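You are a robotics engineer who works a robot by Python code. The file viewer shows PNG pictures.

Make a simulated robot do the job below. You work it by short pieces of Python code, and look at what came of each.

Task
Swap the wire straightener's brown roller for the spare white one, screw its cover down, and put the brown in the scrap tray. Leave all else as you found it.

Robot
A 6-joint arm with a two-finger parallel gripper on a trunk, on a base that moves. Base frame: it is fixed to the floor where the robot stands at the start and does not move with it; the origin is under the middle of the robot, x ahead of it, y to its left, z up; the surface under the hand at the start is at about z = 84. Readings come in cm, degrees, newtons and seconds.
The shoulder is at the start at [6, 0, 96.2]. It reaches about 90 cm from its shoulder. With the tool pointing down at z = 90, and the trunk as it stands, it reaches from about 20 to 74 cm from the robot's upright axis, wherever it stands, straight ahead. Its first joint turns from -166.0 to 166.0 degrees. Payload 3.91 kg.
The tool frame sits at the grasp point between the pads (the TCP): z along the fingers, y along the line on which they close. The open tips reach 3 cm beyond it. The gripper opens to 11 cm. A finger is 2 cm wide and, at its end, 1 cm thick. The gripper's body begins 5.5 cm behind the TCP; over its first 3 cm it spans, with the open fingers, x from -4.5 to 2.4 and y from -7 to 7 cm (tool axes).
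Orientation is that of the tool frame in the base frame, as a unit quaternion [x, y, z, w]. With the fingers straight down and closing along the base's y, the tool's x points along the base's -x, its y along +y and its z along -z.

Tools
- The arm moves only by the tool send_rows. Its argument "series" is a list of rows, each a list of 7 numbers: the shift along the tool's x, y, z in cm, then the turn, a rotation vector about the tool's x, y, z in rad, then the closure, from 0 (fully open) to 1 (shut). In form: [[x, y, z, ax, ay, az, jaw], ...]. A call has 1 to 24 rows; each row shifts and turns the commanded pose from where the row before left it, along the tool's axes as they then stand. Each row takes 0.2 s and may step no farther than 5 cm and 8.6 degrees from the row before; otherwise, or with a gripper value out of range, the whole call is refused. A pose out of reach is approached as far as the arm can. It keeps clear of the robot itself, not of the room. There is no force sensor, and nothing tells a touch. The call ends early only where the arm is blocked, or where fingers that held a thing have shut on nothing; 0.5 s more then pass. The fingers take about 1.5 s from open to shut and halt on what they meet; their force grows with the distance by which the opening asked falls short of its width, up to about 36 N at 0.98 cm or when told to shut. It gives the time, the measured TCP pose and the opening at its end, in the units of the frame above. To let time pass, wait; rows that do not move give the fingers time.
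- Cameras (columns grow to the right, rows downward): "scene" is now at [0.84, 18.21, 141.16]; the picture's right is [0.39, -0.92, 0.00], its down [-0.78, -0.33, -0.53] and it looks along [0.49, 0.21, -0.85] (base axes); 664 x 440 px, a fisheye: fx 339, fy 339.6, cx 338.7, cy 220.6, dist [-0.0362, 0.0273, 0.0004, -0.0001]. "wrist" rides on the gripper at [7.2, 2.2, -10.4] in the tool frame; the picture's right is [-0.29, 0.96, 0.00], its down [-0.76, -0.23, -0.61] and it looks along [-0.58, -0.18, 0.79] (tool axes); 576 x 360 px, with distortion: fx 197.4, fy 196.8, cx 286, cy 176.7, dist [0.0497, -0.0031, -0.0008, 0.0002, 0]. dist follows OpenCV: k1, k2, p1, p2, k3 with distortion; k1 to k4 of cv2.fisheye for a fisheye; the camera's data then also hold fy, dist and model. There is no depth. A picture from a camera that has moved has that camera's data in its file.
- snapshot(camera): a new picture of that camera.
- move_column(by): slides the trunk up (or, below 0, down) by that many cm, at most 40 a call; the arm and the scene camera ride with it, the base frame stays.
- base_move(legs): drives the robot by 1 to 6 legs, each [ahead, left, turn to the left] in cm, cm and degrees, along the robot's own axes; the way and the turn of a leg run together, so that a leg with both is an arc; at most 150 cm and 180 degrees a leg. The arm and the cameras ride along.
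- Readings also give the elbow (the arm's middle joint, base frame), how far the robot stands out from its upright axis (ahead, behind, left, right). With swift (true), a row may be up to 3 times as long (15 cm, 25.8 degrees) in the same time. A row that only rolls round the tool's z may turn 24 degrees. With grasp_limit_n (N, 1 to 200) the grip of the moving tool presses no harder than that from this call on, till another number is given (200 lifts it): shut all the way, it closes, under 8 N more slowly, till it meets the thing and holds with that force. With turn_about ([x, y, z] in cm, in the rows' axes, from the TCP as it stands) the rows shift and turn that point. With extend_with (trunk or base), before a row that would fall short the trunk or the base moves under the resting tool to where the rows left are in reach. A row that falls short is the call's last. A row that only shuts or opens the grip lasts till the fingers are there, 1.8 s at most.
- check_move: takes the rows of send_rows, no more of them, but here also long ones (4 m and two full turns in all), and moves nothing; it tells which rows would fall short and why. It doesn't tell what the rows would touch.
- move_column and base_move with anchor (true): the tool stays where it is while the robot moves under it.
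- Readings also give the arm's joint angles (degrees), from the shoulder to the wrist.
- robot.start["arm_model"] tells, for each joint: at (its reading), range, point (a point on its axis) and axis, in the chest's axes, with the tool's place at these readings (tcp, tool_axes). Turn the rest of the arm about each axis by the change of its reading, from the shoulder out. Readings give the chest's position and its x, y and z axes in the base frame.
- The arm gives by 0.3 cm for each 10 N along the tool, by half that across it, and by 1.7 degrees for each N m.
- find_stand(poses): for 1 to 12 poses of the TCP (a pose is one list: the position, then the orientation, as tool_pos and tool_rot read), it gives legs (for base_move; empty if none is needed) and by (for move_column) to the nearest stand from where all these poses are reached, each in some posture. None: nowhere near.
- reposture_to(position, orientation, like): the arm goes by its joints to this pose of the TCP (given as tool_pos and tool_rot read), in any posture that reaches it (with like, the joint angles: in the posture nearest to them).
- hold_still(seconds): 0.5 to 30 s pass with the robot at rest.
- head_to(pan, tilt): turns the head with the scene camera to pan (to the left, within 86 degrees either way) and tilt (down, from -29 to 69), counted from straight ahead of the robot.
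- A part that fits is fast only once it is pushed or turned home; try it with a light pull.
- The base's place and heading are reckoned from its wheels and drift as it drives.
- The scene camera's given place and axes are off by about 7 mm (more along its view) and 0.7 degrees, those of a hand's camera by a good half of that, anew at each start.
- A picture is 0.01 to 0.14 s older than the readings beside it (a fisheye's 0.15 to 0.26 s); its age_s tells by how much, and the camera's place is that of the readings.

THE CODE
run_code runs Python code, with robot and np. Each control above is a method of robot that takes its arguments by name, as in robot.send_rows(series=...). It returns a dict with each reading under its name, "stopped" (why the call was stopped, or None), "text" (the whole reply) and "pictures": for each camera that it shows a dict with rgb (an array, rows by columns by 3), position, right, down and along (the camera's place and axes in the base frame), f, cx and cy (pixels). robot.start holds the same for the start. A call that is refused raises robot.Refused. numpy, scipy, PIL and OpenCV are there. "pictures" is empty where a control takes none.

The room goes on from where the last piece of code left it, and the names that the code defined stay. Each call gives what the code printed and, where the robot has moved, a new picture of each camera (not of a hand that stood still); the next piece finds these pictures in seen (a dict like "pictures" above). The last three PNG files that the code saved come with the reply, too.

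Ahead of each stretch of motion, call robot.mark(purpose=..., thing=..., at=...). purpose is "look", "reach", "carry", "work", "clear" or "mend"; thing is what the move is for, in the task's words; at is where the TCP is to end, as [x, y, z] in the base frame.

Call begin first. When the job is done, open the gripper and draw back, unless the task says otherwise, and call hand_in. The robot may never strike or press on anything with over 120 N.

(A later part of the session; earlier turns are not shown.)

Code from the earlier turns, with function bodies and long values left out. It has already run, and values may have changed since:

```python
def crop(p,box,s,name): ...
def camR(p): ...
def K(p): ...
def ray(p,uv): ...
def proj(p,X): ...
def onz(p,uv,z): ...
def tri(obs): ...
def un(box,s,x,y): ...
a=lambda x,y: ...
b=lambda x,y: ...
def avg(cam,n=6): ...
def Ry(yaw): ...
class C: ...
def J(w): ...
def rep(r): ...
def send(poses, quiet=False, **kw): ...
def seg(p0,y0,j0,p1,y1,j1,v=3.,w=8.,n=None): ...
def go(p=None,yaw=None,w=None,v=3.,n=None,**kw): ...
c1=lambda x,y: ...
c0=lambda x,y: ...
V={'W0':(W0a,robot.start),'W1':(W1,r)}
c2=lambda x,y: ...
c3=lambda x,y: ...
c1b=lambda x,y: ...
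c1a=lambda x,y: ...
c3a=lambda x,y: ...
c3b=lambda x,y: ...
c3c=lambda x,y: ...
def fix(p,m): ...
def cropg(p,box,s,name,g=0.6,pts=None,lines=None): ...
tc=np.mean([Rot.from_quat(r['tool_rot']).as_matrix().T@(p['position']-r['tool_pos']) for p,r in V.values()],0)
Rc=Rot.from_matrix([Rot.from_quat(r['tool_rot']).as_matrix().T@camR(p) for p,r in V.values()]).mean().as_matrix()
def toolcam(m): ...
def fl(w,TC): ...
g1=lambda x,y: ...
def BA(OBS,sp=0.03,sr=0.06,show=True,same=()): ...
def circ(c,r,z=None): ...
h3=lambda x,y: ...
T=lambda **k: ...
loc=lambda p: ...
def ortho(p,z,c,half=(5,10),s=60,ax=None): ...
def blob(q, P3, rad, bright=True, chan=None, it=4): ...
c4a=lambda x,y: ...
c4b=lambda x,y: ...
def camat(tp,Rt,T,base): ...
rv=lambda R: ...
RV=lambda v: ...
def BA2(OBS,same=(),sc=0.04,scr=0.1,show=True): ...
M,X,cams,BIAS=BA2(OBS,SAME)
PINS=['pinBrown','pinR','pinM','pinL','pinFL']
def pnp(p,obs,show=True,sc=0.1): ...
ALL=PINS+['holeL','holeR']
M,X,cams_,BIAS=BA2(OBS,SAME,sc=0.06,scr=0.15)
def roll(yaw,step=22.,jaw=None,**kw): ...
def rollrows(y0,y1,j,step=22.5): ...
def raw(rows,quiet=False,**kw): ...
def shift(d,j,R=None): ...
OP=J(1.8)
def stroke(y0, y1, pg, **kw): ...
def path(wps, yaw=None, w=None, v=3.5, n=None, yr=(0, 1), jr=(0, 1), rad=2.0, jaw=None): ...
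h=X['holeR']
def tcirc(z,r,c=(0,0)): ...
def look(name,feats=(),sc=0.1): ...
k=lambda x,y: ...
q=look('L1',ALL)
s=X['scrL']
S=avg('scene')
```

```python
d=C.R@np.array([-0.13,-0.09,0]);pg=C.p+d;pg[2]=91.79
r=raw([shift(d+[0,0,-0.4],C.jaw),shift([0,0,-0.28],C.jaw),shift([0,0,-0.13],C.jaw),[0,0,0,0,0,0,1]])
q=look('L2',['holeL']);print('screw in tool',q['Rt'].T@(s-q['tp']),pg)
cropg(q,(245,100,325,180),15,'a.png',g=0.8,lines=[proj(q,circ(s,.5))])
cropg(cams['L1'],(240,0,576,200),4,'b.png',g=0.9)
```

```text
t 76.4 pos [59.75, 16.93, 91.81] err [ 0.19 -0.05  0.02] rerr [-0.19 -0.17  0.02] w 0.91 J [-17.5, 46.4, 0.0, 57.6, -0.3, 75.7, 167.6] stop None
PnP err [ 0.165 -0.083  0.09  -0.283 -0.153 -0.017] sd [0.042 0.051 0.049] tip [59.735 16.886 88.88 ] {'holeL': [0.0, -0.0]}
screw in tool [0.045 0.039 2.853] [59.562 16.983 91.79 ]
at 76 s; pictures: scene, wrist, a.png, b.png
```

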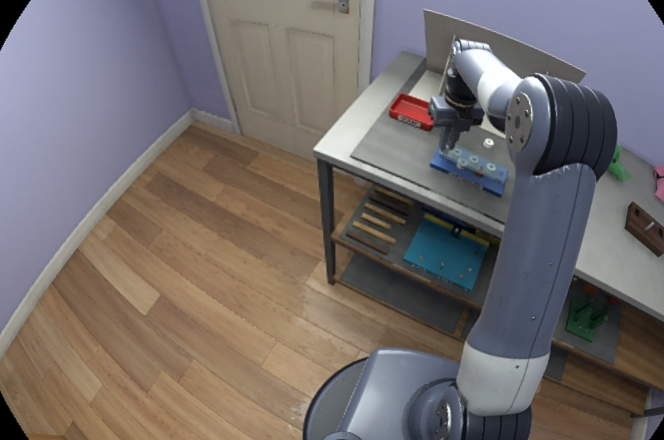

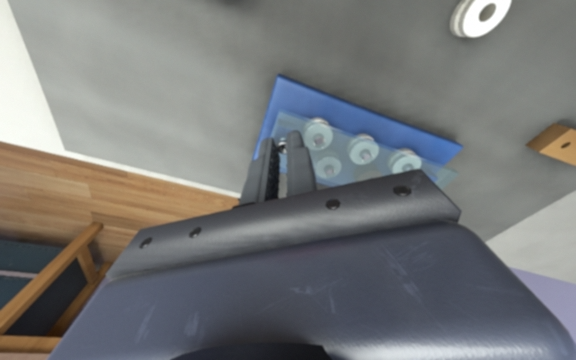

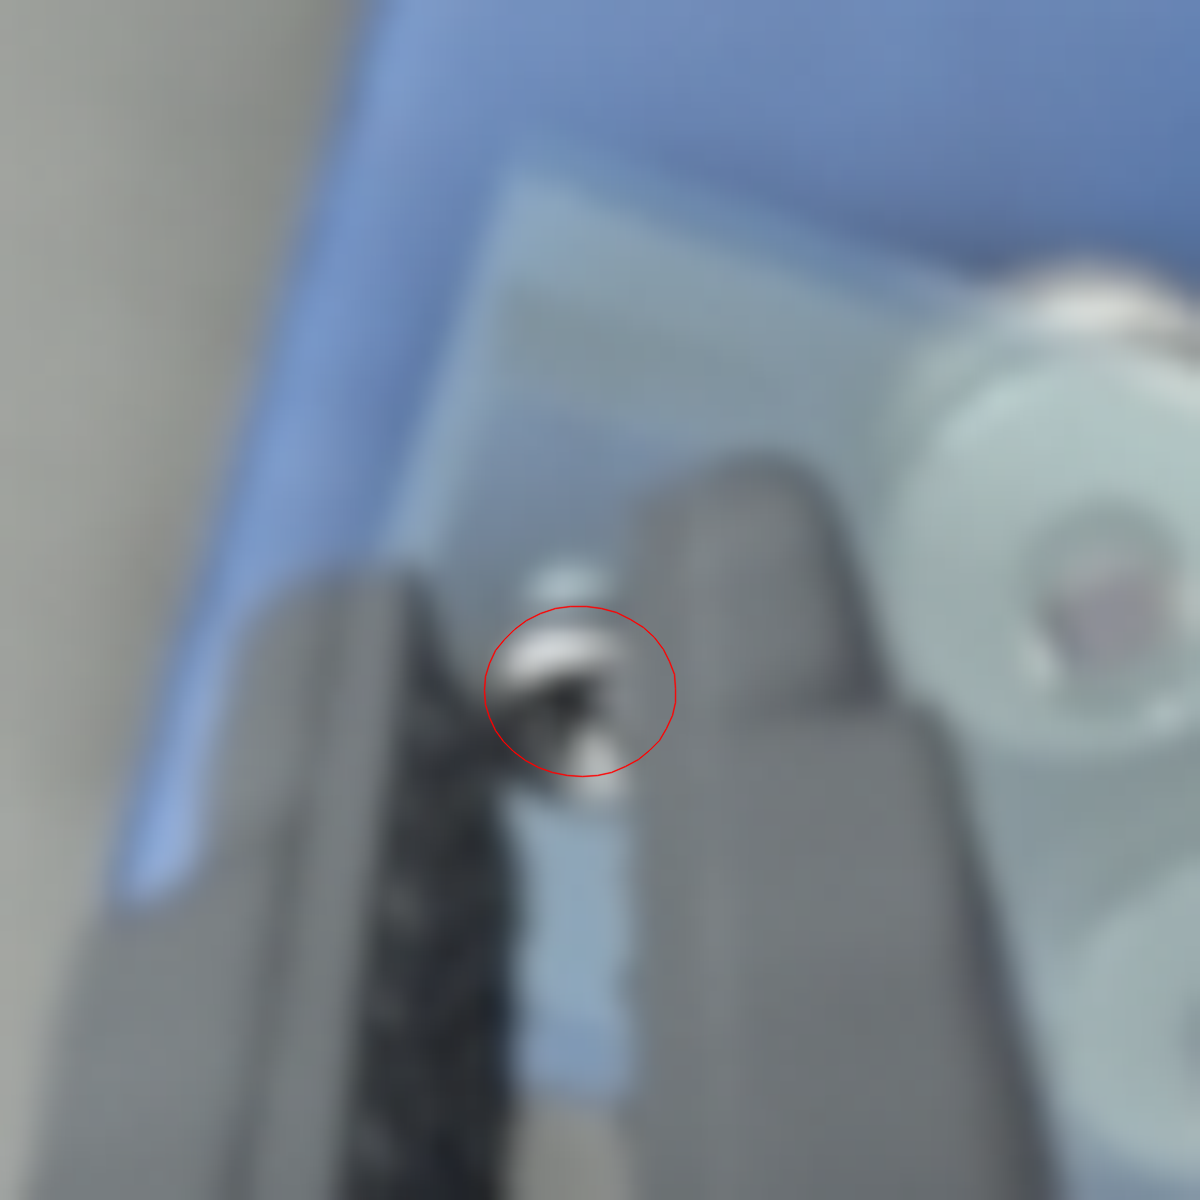

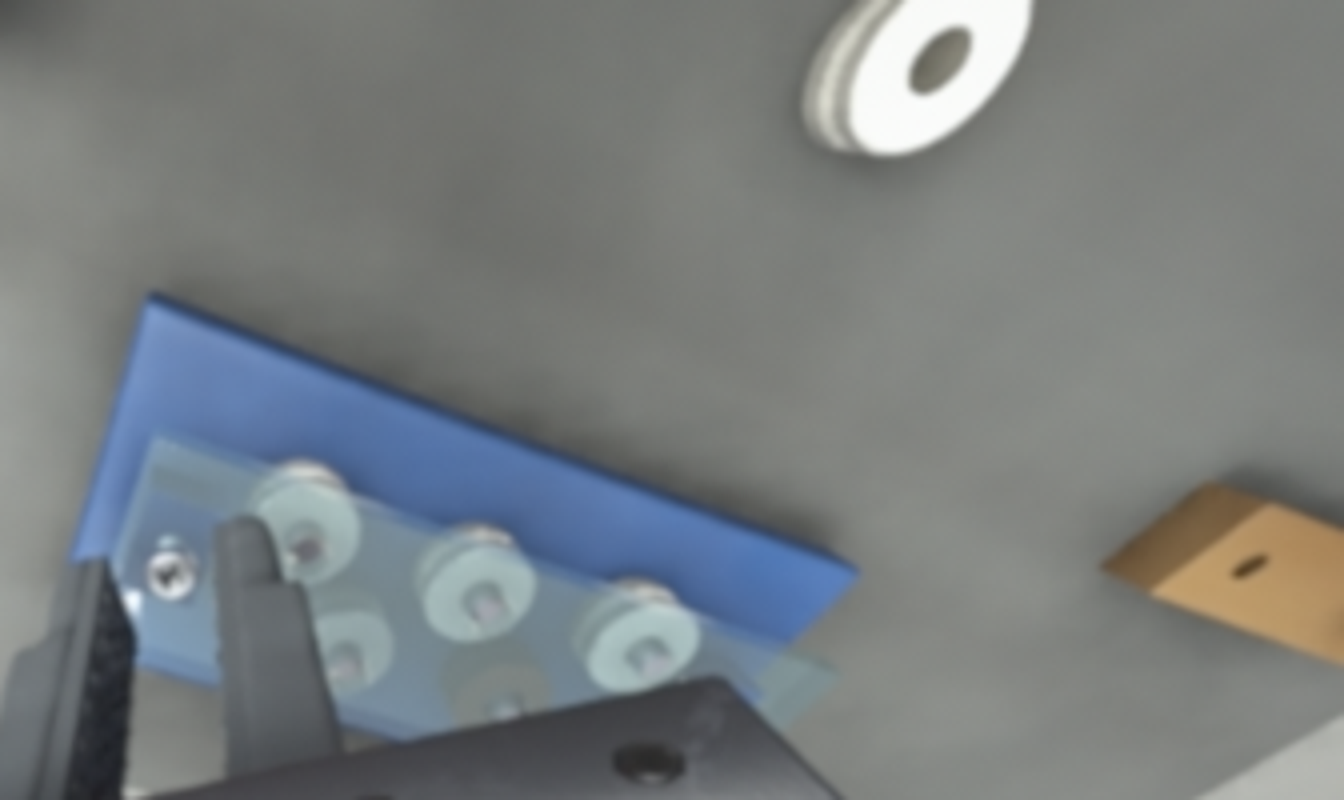

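```python
robot.mark(purpose='work',thing='left cover screw',at=[59.6,16.98,92.06])
raw(rollrows(-150,-130,1,10)+rollrows(-130,185,1))
for zg in (91.83,91.87): stroke(-150,185,[59.6,16.98,zg])
r=raw([[0,0,0,0,0,0,OP]]+rollrows(C.yaw,-150,OP))
q=look('L3',['holeL']);print('screw in tool',q['Rt'].T@(s-q['tp']))
cropg(q,(245,100,325,180),15,'a.png',g=0.8,lines=[proj(q,circ(s,.5)),proj(q,circ(s,.5,s[2]+.28))])
```

```text
t 80.1 pos [59.76, 16.81, 92.01] err [ 0.2  -0.17  0.22] rerr [-0.12  0.11  0.39] w 0.91 J [-17.3, 46.5, 0.0, 57.3, 0.1, 76.2, -168.0] stop None
t 84.6 pos [59.8, 16.93, 91.8] err [ 0.2  -0.05 -0.03] rerr [-0.06  0.22 -0.34] w 0.96 J [-17.5, 46.7, 0.0, 57.1, 0.0, 76.4, 167.8] stop None
t 88.0 pos [59.83, 16.84, 91.98] err [ 0.23 -0.14  0.15] rerr [-0.33 -0.24 -0.07] w 0.95 J [-17.5, 46.5, 0.0, 57.3, -0.3, 76.1, -167.5] stop None
t 92.8 pos [59.81, 16.89, 91.8] err [ 0.21 -0.09 -0.07] rerr [-0.03  0.11  0.02] w 0.96 J [-17.5, 46.7, 0.0, 57.2, 0.0, 76.3, 167.5] stop None
t 96.3 pos [59.73, 16.86, 91.97] err [ 0.13 -0.12  0.1 ] rerr [-0.12  0.11  0.04] w 0.95 J [-17.4, 46.6, 0.0, 57.2, 0.0, 76.3, -167.5] stop None
t 100.2 pos [59.76, 17.03, 91.84] err [ 0.16  0.05 -0.03] rerr [-0.14  0.08 -0.34] w 1.76 J [-17.5, 46.6, 0.0, 57.4, -0.1, 76.1, 167.8] stop None
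PnP err [ 0.135  0.    -0.004 -0.139  0.064 -0.28 ] sd [0.059 0.058 0.056] tip [59.732 16.973 88.866] {}
screw in tool [0.004 0.115 2.84 ]
at 100 s; pictures: scene, wrist, a.png
```

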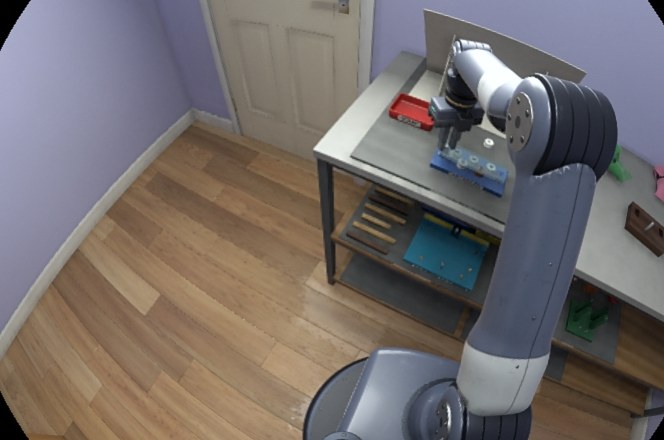

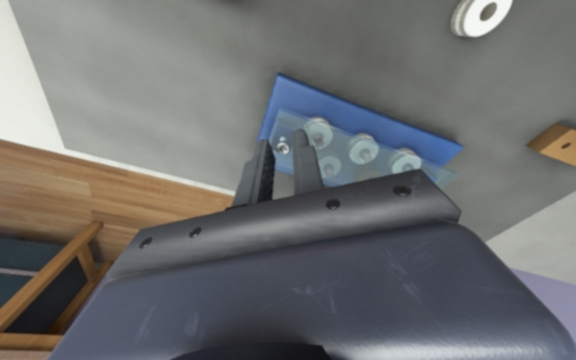

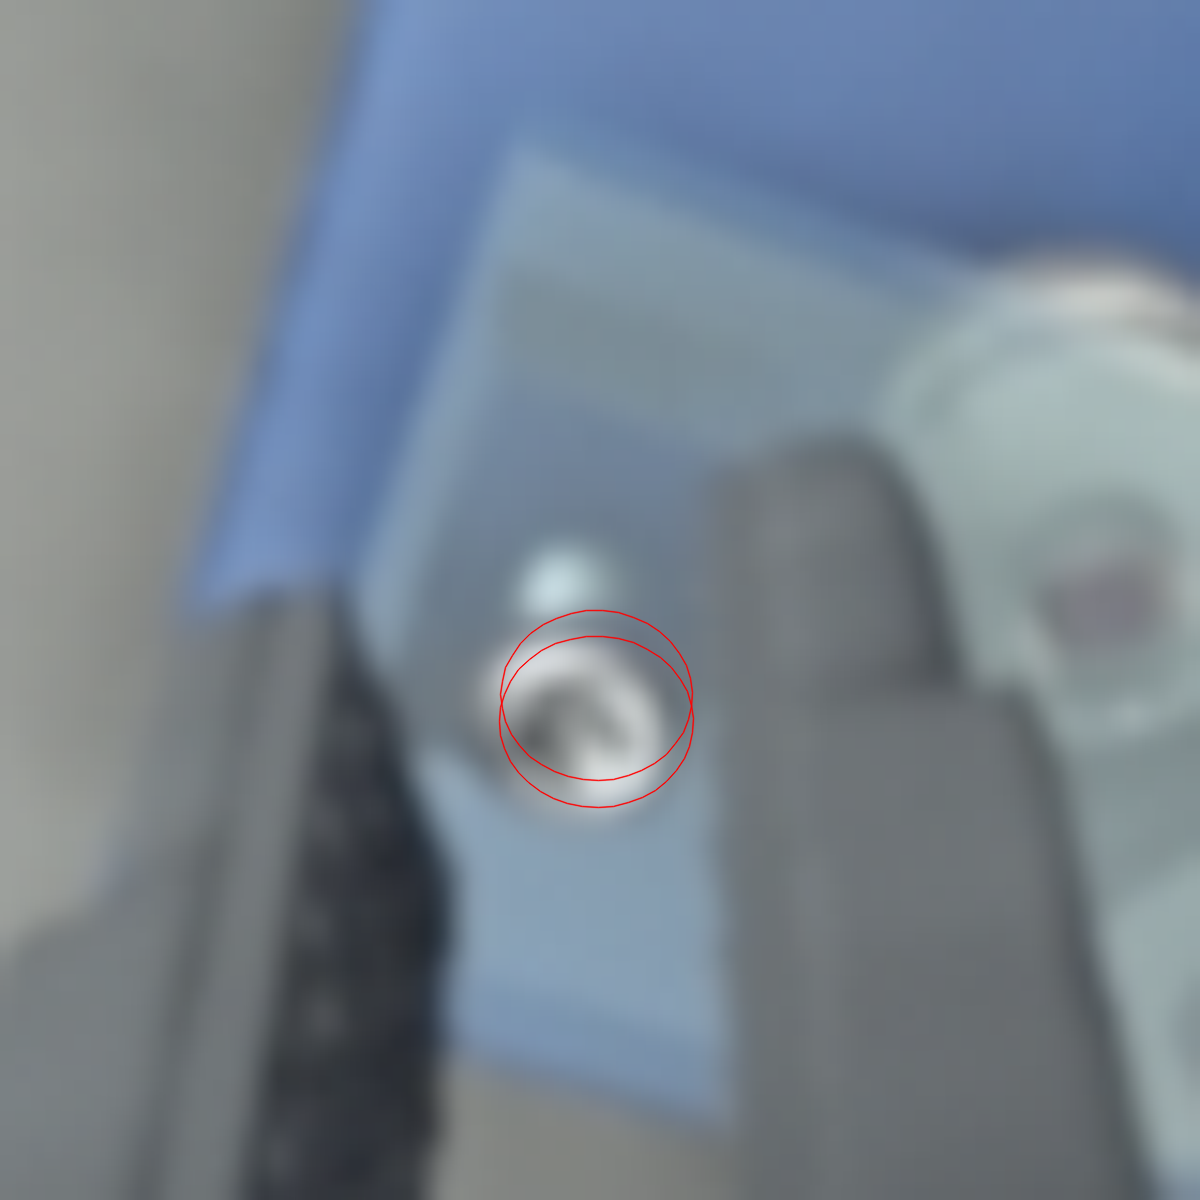

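```python
raw([[0,0,0,0,0,0,1]]+rollrows(-150,185,1))
for zg in (91.92,91.99,92.08): r1=stroke(-150,185,[59.6,16.98,zg])
r=raw([shift([0,0,0.3],1)])
print('rise',r['tool_pos'][2]-r1['tool_pos'][2])
q=look('L4',['holeL']);print('screw in tool',q['Rt'].T@(s-q['tp']))
cropg(q,(245,100,325,180),15,'a.png',g=0.8,lines=[tcirc(2.5,.5,(0,-.04))])
cropg(q,(376,0,576,130),6,'b.png',g=0.9)
```

```text
t 104.0 pos [59.72, 16.95, 91.82] err [ 0.12 -0.03 -0.05] rerr [-0.23  0.1  -0.07] w 0.97 J [-17.6, 46.5, 0.0, 57.4, -0.3, 76.3, -167.3] stop None
t 109.0 pos [59.74, 16.93, 91.91] err [ 0.14 -0.05 -0.01] rerr [ 0.03 -0.11 -0.09] w 0.98 J [-17.5, 46.4, 0.0, 57.4, -0.1, 76.0, 167.6] stop None
t 112.6 pos [59.73, 16.87, 92.04] err [ 0.13 -0.11  0.12] rerr [-0.22 -0.12  0.62] w 0.98 J [-17.5, 46.4, 0.0, 57.3, -0.2, 76.2, -167.9] stop None
t 117.1 pos [59.73, 16.9, 92.04] err [ 0.13 -0.08  0.05] rerr [-0.28  0.16 -0.34] w 0.96 J [-17.5, 46.6, 0.0, 57.0, -0.1, 76.6, 167.8] stop None
t 120.5 pos [59.72, 16.91, 92.07] err [ 0.12 -0.07  0.08] rerr [0.   0.   0.04] w 0.97 J [-17.5, 46.4, 0.0, 57.3, 0.0, 76.2, -167.6] stop None
t 125.3 pos [59.81, 16.81, 92.08] err [ 0.21 -0.17  0.  ] rerr [-0.09  0.33  0.13] w 0.98 J [-17.4, 46.4, 0.0, 57.2, 0.1, 76.6, 167.2] stop None
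t 128.9 pos [59.69, 17.04, 92.2] err [0.09 0.06 0.12] rerr [0.11 0.   0.04] w 0.98 J [-17.5, 46.3, 0.0, 57.4, 0.0, 76.3, -167.4] stop None
t 129.5 pos [59.7, 16.96, 92.27] err [ 0.1  -0.02 -0.11] rerr [-0.    0.11  0.04] w 0.98 J [-17.5, 46.2, 0.0, 57.1, -0.1, 76.8, -167.5] stop None
rise 0.06999999999999318
PnP err [ 0.102 -0.057  0.032 -0.078  0.13  -0.013] sd [0.058 0.056 0.078] tip [59.696 16.918 89.412] {}
screw in tool [0.094 0.051 3.385]
at 129 s; pictures: scene, wrist, a.png, b.png
```

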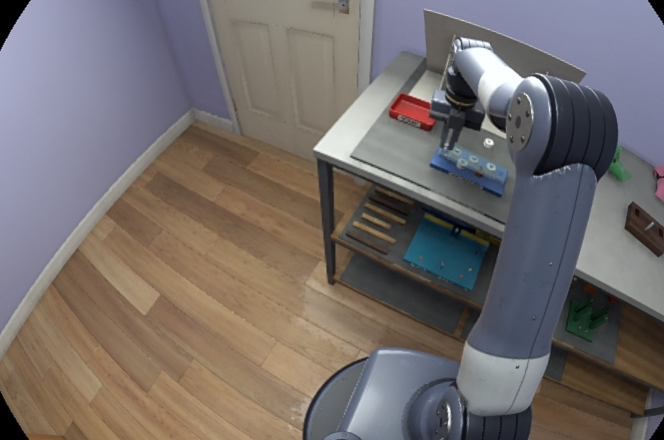

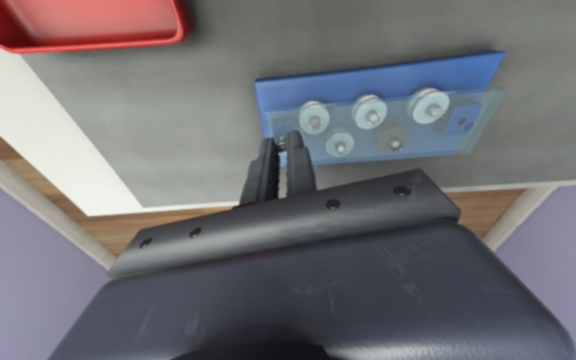

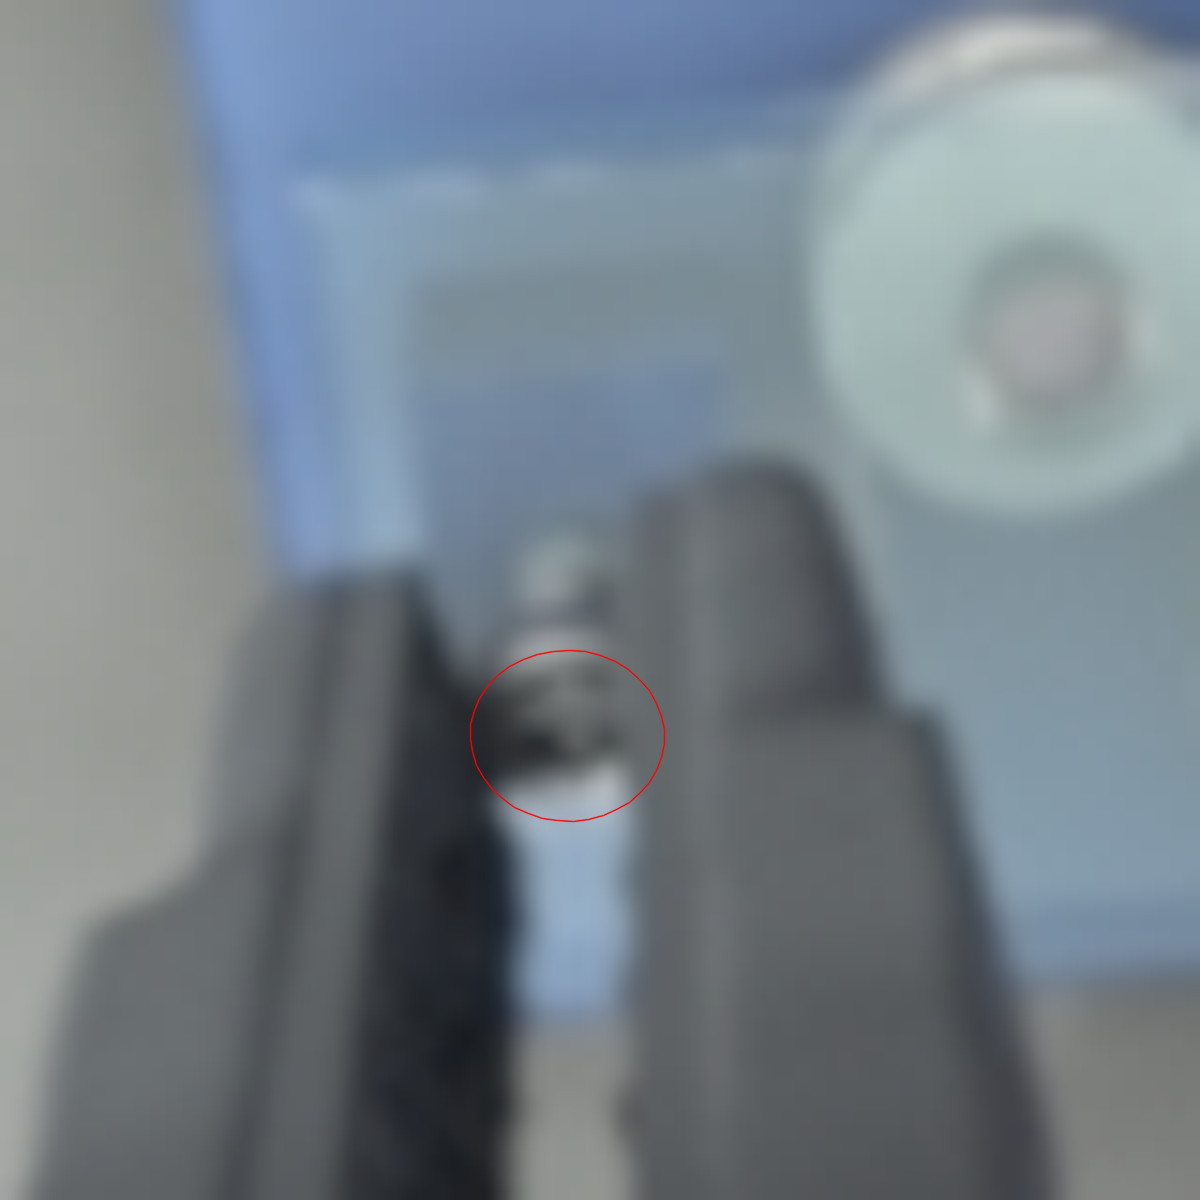

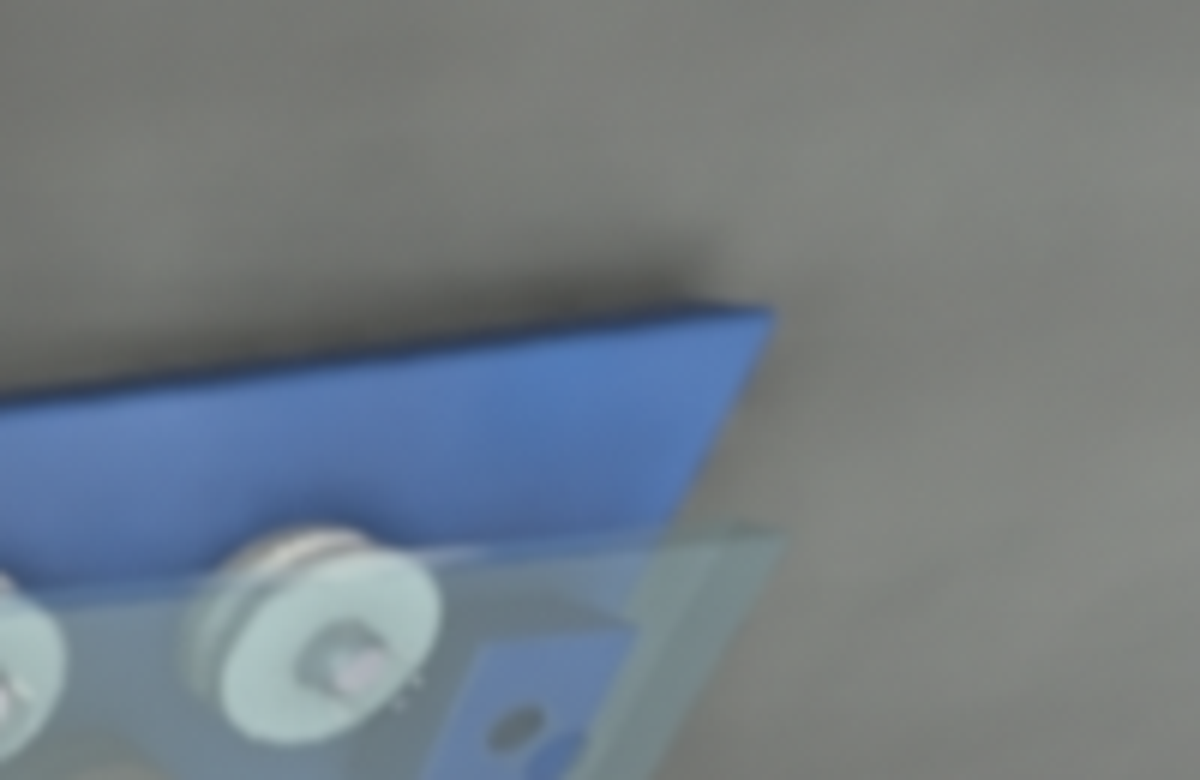

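```python
for n in PINS+['BL','BR','FR']: print(n,proj(q,X[n]))
cropg(q,(240,60,420,180),7,'a.png',g=1,pts=proj(q,[X[n] for n in PINS+['BL','BR','FR']]))
cropg(q,(380,40,520,170),9,'b.png',g=1,pts=proj(q,[X[n] for n in PINS+['BL','BR','FR']]))
p=V['L4'][0];Rt0=camR(p)@Rc.T;print(p['position']-Rt0@tc-C.p)
S=avg('scene');crop(S,(425,125,485,180),18,'c.png')
```

```text
pinBrown [395.096 142.787]
pinR [435.298 110.41 ]
pinM [373.37 116.18]
pinL [314.996 121.73 ]
pinFL [341.052 147.1  ]
BL [254.318  80.776]
BR [506.159  50.772]
FR [450.768 153.945]
[ 0.181 -0.116  0.196]
at 129 s; pictures: a.png, b.png, c.png
```

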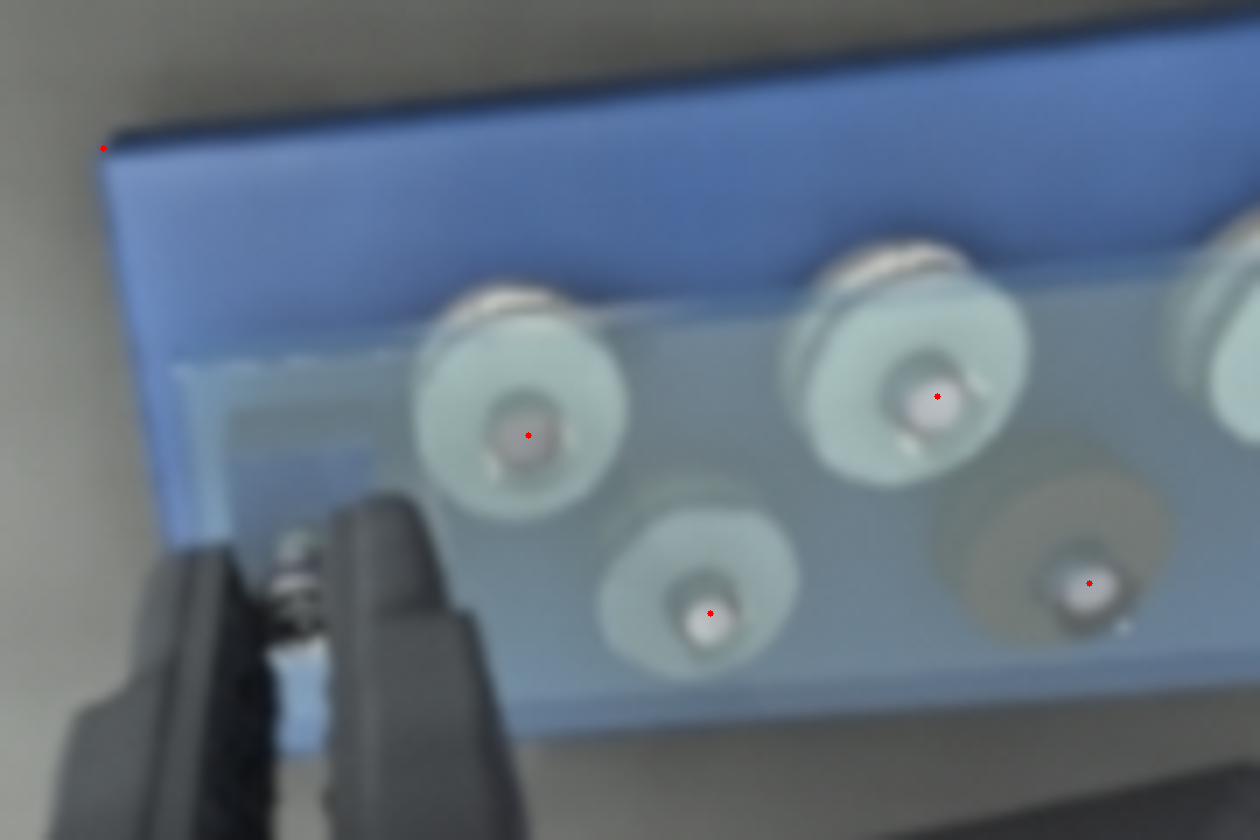

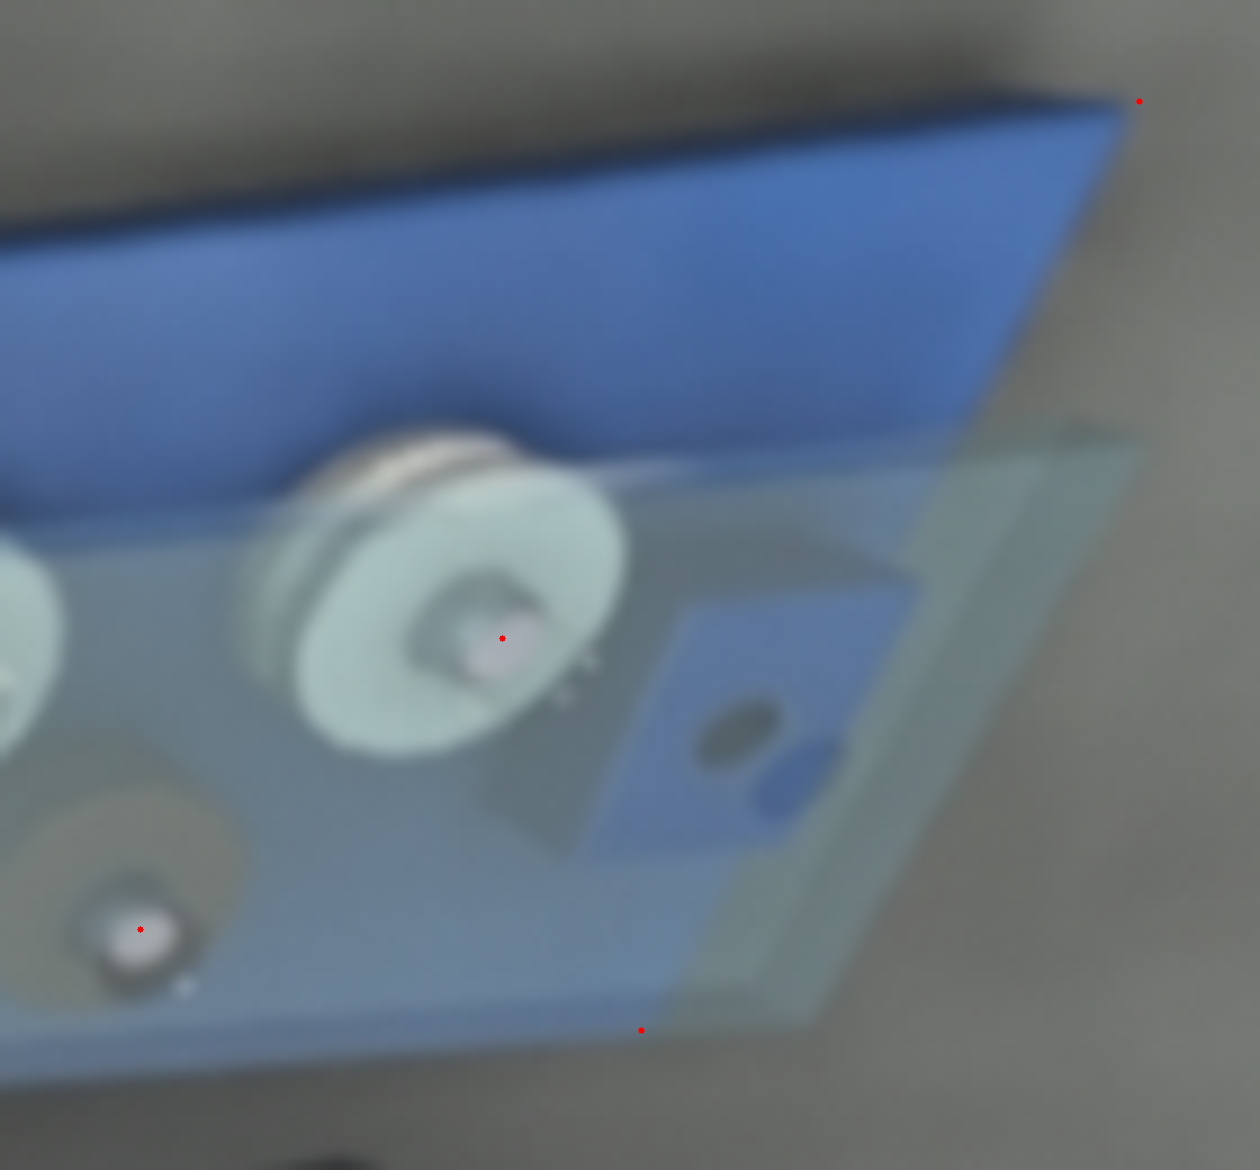

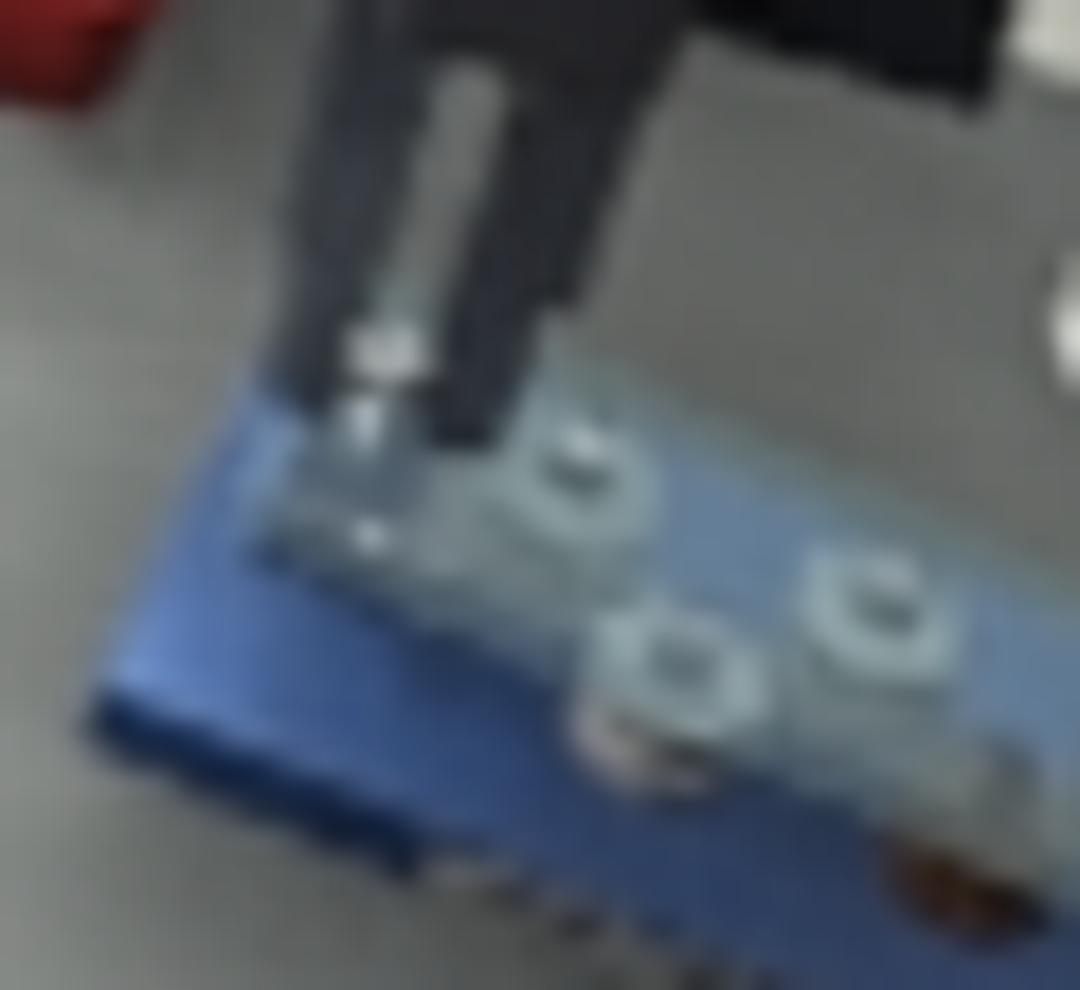

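```python
ka=lambda x,y:un((240,60),7,x,y);kb=lambda x,y:un((380,40),9,x,y)
o={'pinL':ka(524,440),'pinM':ka(934,403),'pinFL':ka(708,621),'pinBrown':kb(140,936),'pinR':kb(503,645),'BL':ka(100,156),'BR':kb(1133,106)}
q=pnp(p,{n:(X[n],u) for n,u in o.items()},sc=0.3);cams['L4']=q
print('screw in tool',q['Rt'].T@(s-q['tp']))
d=ray(q,k(563,705));t=((s-q['position'])[:2]@d[:2])/(d[:2]@d[:2]);print('head top',q['position']+t*d)
for nm,u in (('post hole',kb(738,733)),('cover hole',kb(800,778))):
    d=ray(q,u);t=((X['scrR']-q['position'])[:2]@d[:2])/(d[:2]@d[:2]);print(nm,q['position']+t*d)
if q['err'][2]>-0.08:
    r=raw([shift([0,0,0.3],1)])
    q=look('L5');cropg(q,(245,100,325,180),15,'a.png',g=0.8,lines=[tcirc(2.5,.5,(0,-.04))])
    cropg(q,(380,40,520,170),9,'b.png',g=1,pts=proj(q,[X[n] for n in PINS+['BL','BR','FR']]))
```

```text
PnP err [ 0.143 -0.09  -0.044 -0.179  0.057 -0.092] sd [0.019 0.014 0.03 ] tip [59.74  16.88  89.336] {'pinL': [0.2, 0.3], 'pinM': [0.1, -0.1], 'pinFL': [0.1, -0.3], 'pinBrown': [-0.2, 0.0], 'pinR': [-0.4, -0.0], 'BL': [-0.1, -0.0], 'BR': [0.3, 0.1]}
screw in tool [0.053 0.008 3.309]
head top [59.806 16.93  89.618]
post hole [58.113  2.95  87.917]
cover hole [58.055  2.993 88.736]
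t 130.1 pos [59.72, 16.93, 92.67] err [ 0.12 -0.05 -0.01] rerr [-0.    0.11  0.04] w 0.98 J [-17.5, 46.1, 0.0, 56.7, 0.0, 77.2, -167.5] stop None
PnP err [ 0.118 -0.073  0.057 -0.023  0.048 -0.061] sd [0.059 0.055 0.062] tip [59.715 16.906 89.737] {}
at 130 s; pictures: scene, wrist, a.png, b.png
```

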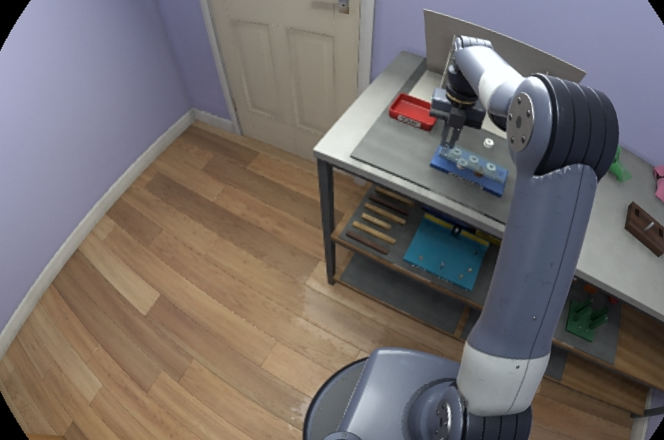

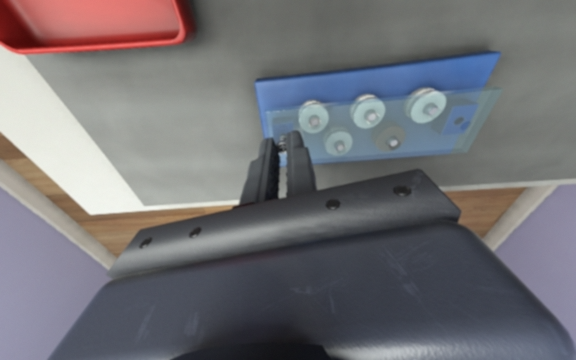

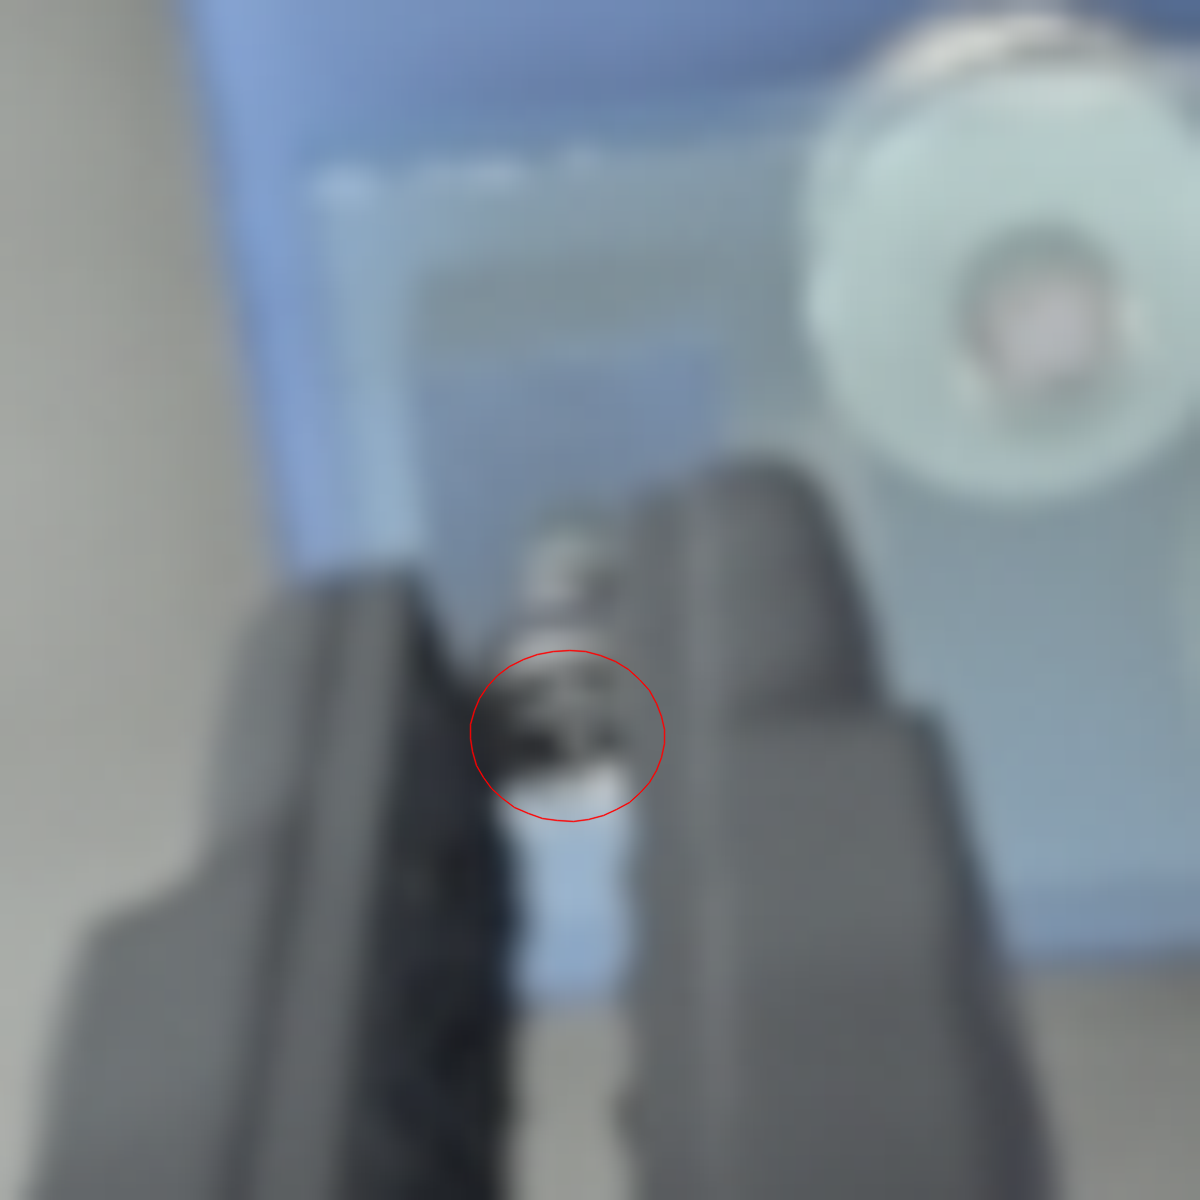

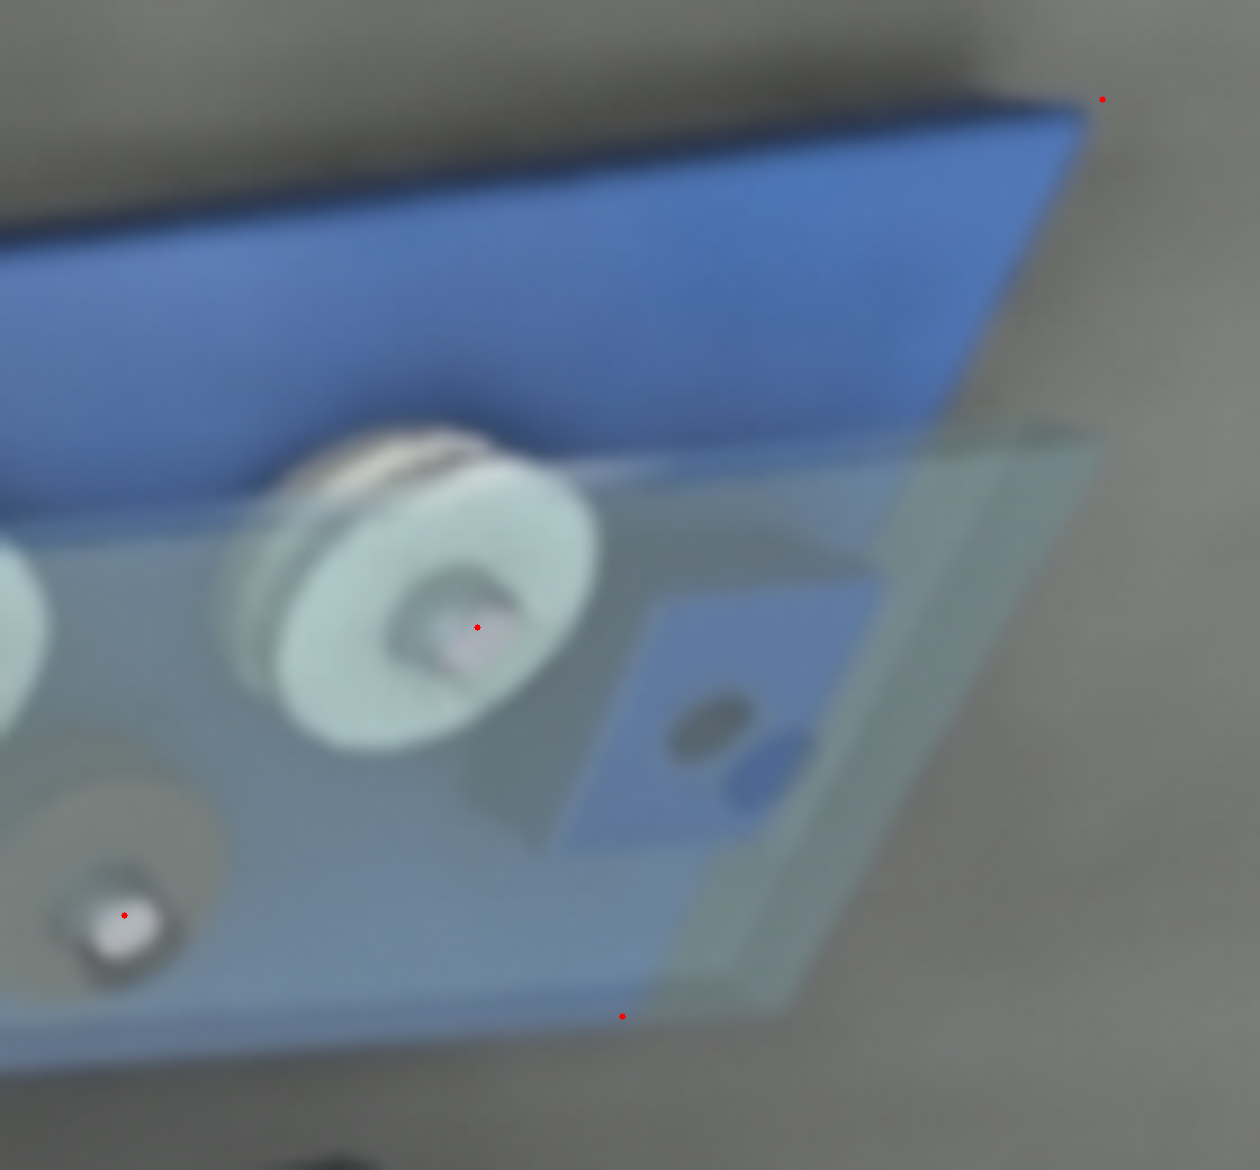

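```python
h=X['holeL'];tg=[h[0]-0.06,h[1]+0.18,91.2]
robot.mark(purpose='carry',thing='left cover screw',at=[tg[0],tg[1],89.7])
r=send(path([[59.6,16.98,95.0],[62.8,-4,94.5],tg],yaw=83,n=16,yr=(0.2,1)))
q=look('P5')
print('hole in tool',q['Rt'].T@(h-q['tp']))
BLK=lambda q:proj(q,[X[n] for n in('bBL','bBR','bFR','bFL','bBL')])
cropg(q,(235,60,335,170),12,'a.png',g=0.7,lines=[proj(q,circ(h,.32)),BLK(q),tcirc(2.72,.5,(0.05,-.04))])
cropg(q,(235,60,335,170),12,'b.png',g=0.7)
S=avg('scene');crop(S,(515,145,575,200),18,'c.png')
```

```text
t 133.9 pos [63.89, -7.85, 91.15] err [ 0.1  -0.25 -0.05] rerr [-0.16  0.01 -0.06] w 0.98 J [7.7, 50.3, 0.0, 51.9, -0.1, 77.7, -90.7] stop None
PnP err [ 0.051 -0.227 -0.026 -0.077  0.052 -0.084] sd [0.057 0.064 0.058] tip [63.841 -7.83  88.174] {}
hole in tool [-0.055 -0.006  4.912]
at 134 s; pictures: scene, wrist, a.png, b.png, c.png
```

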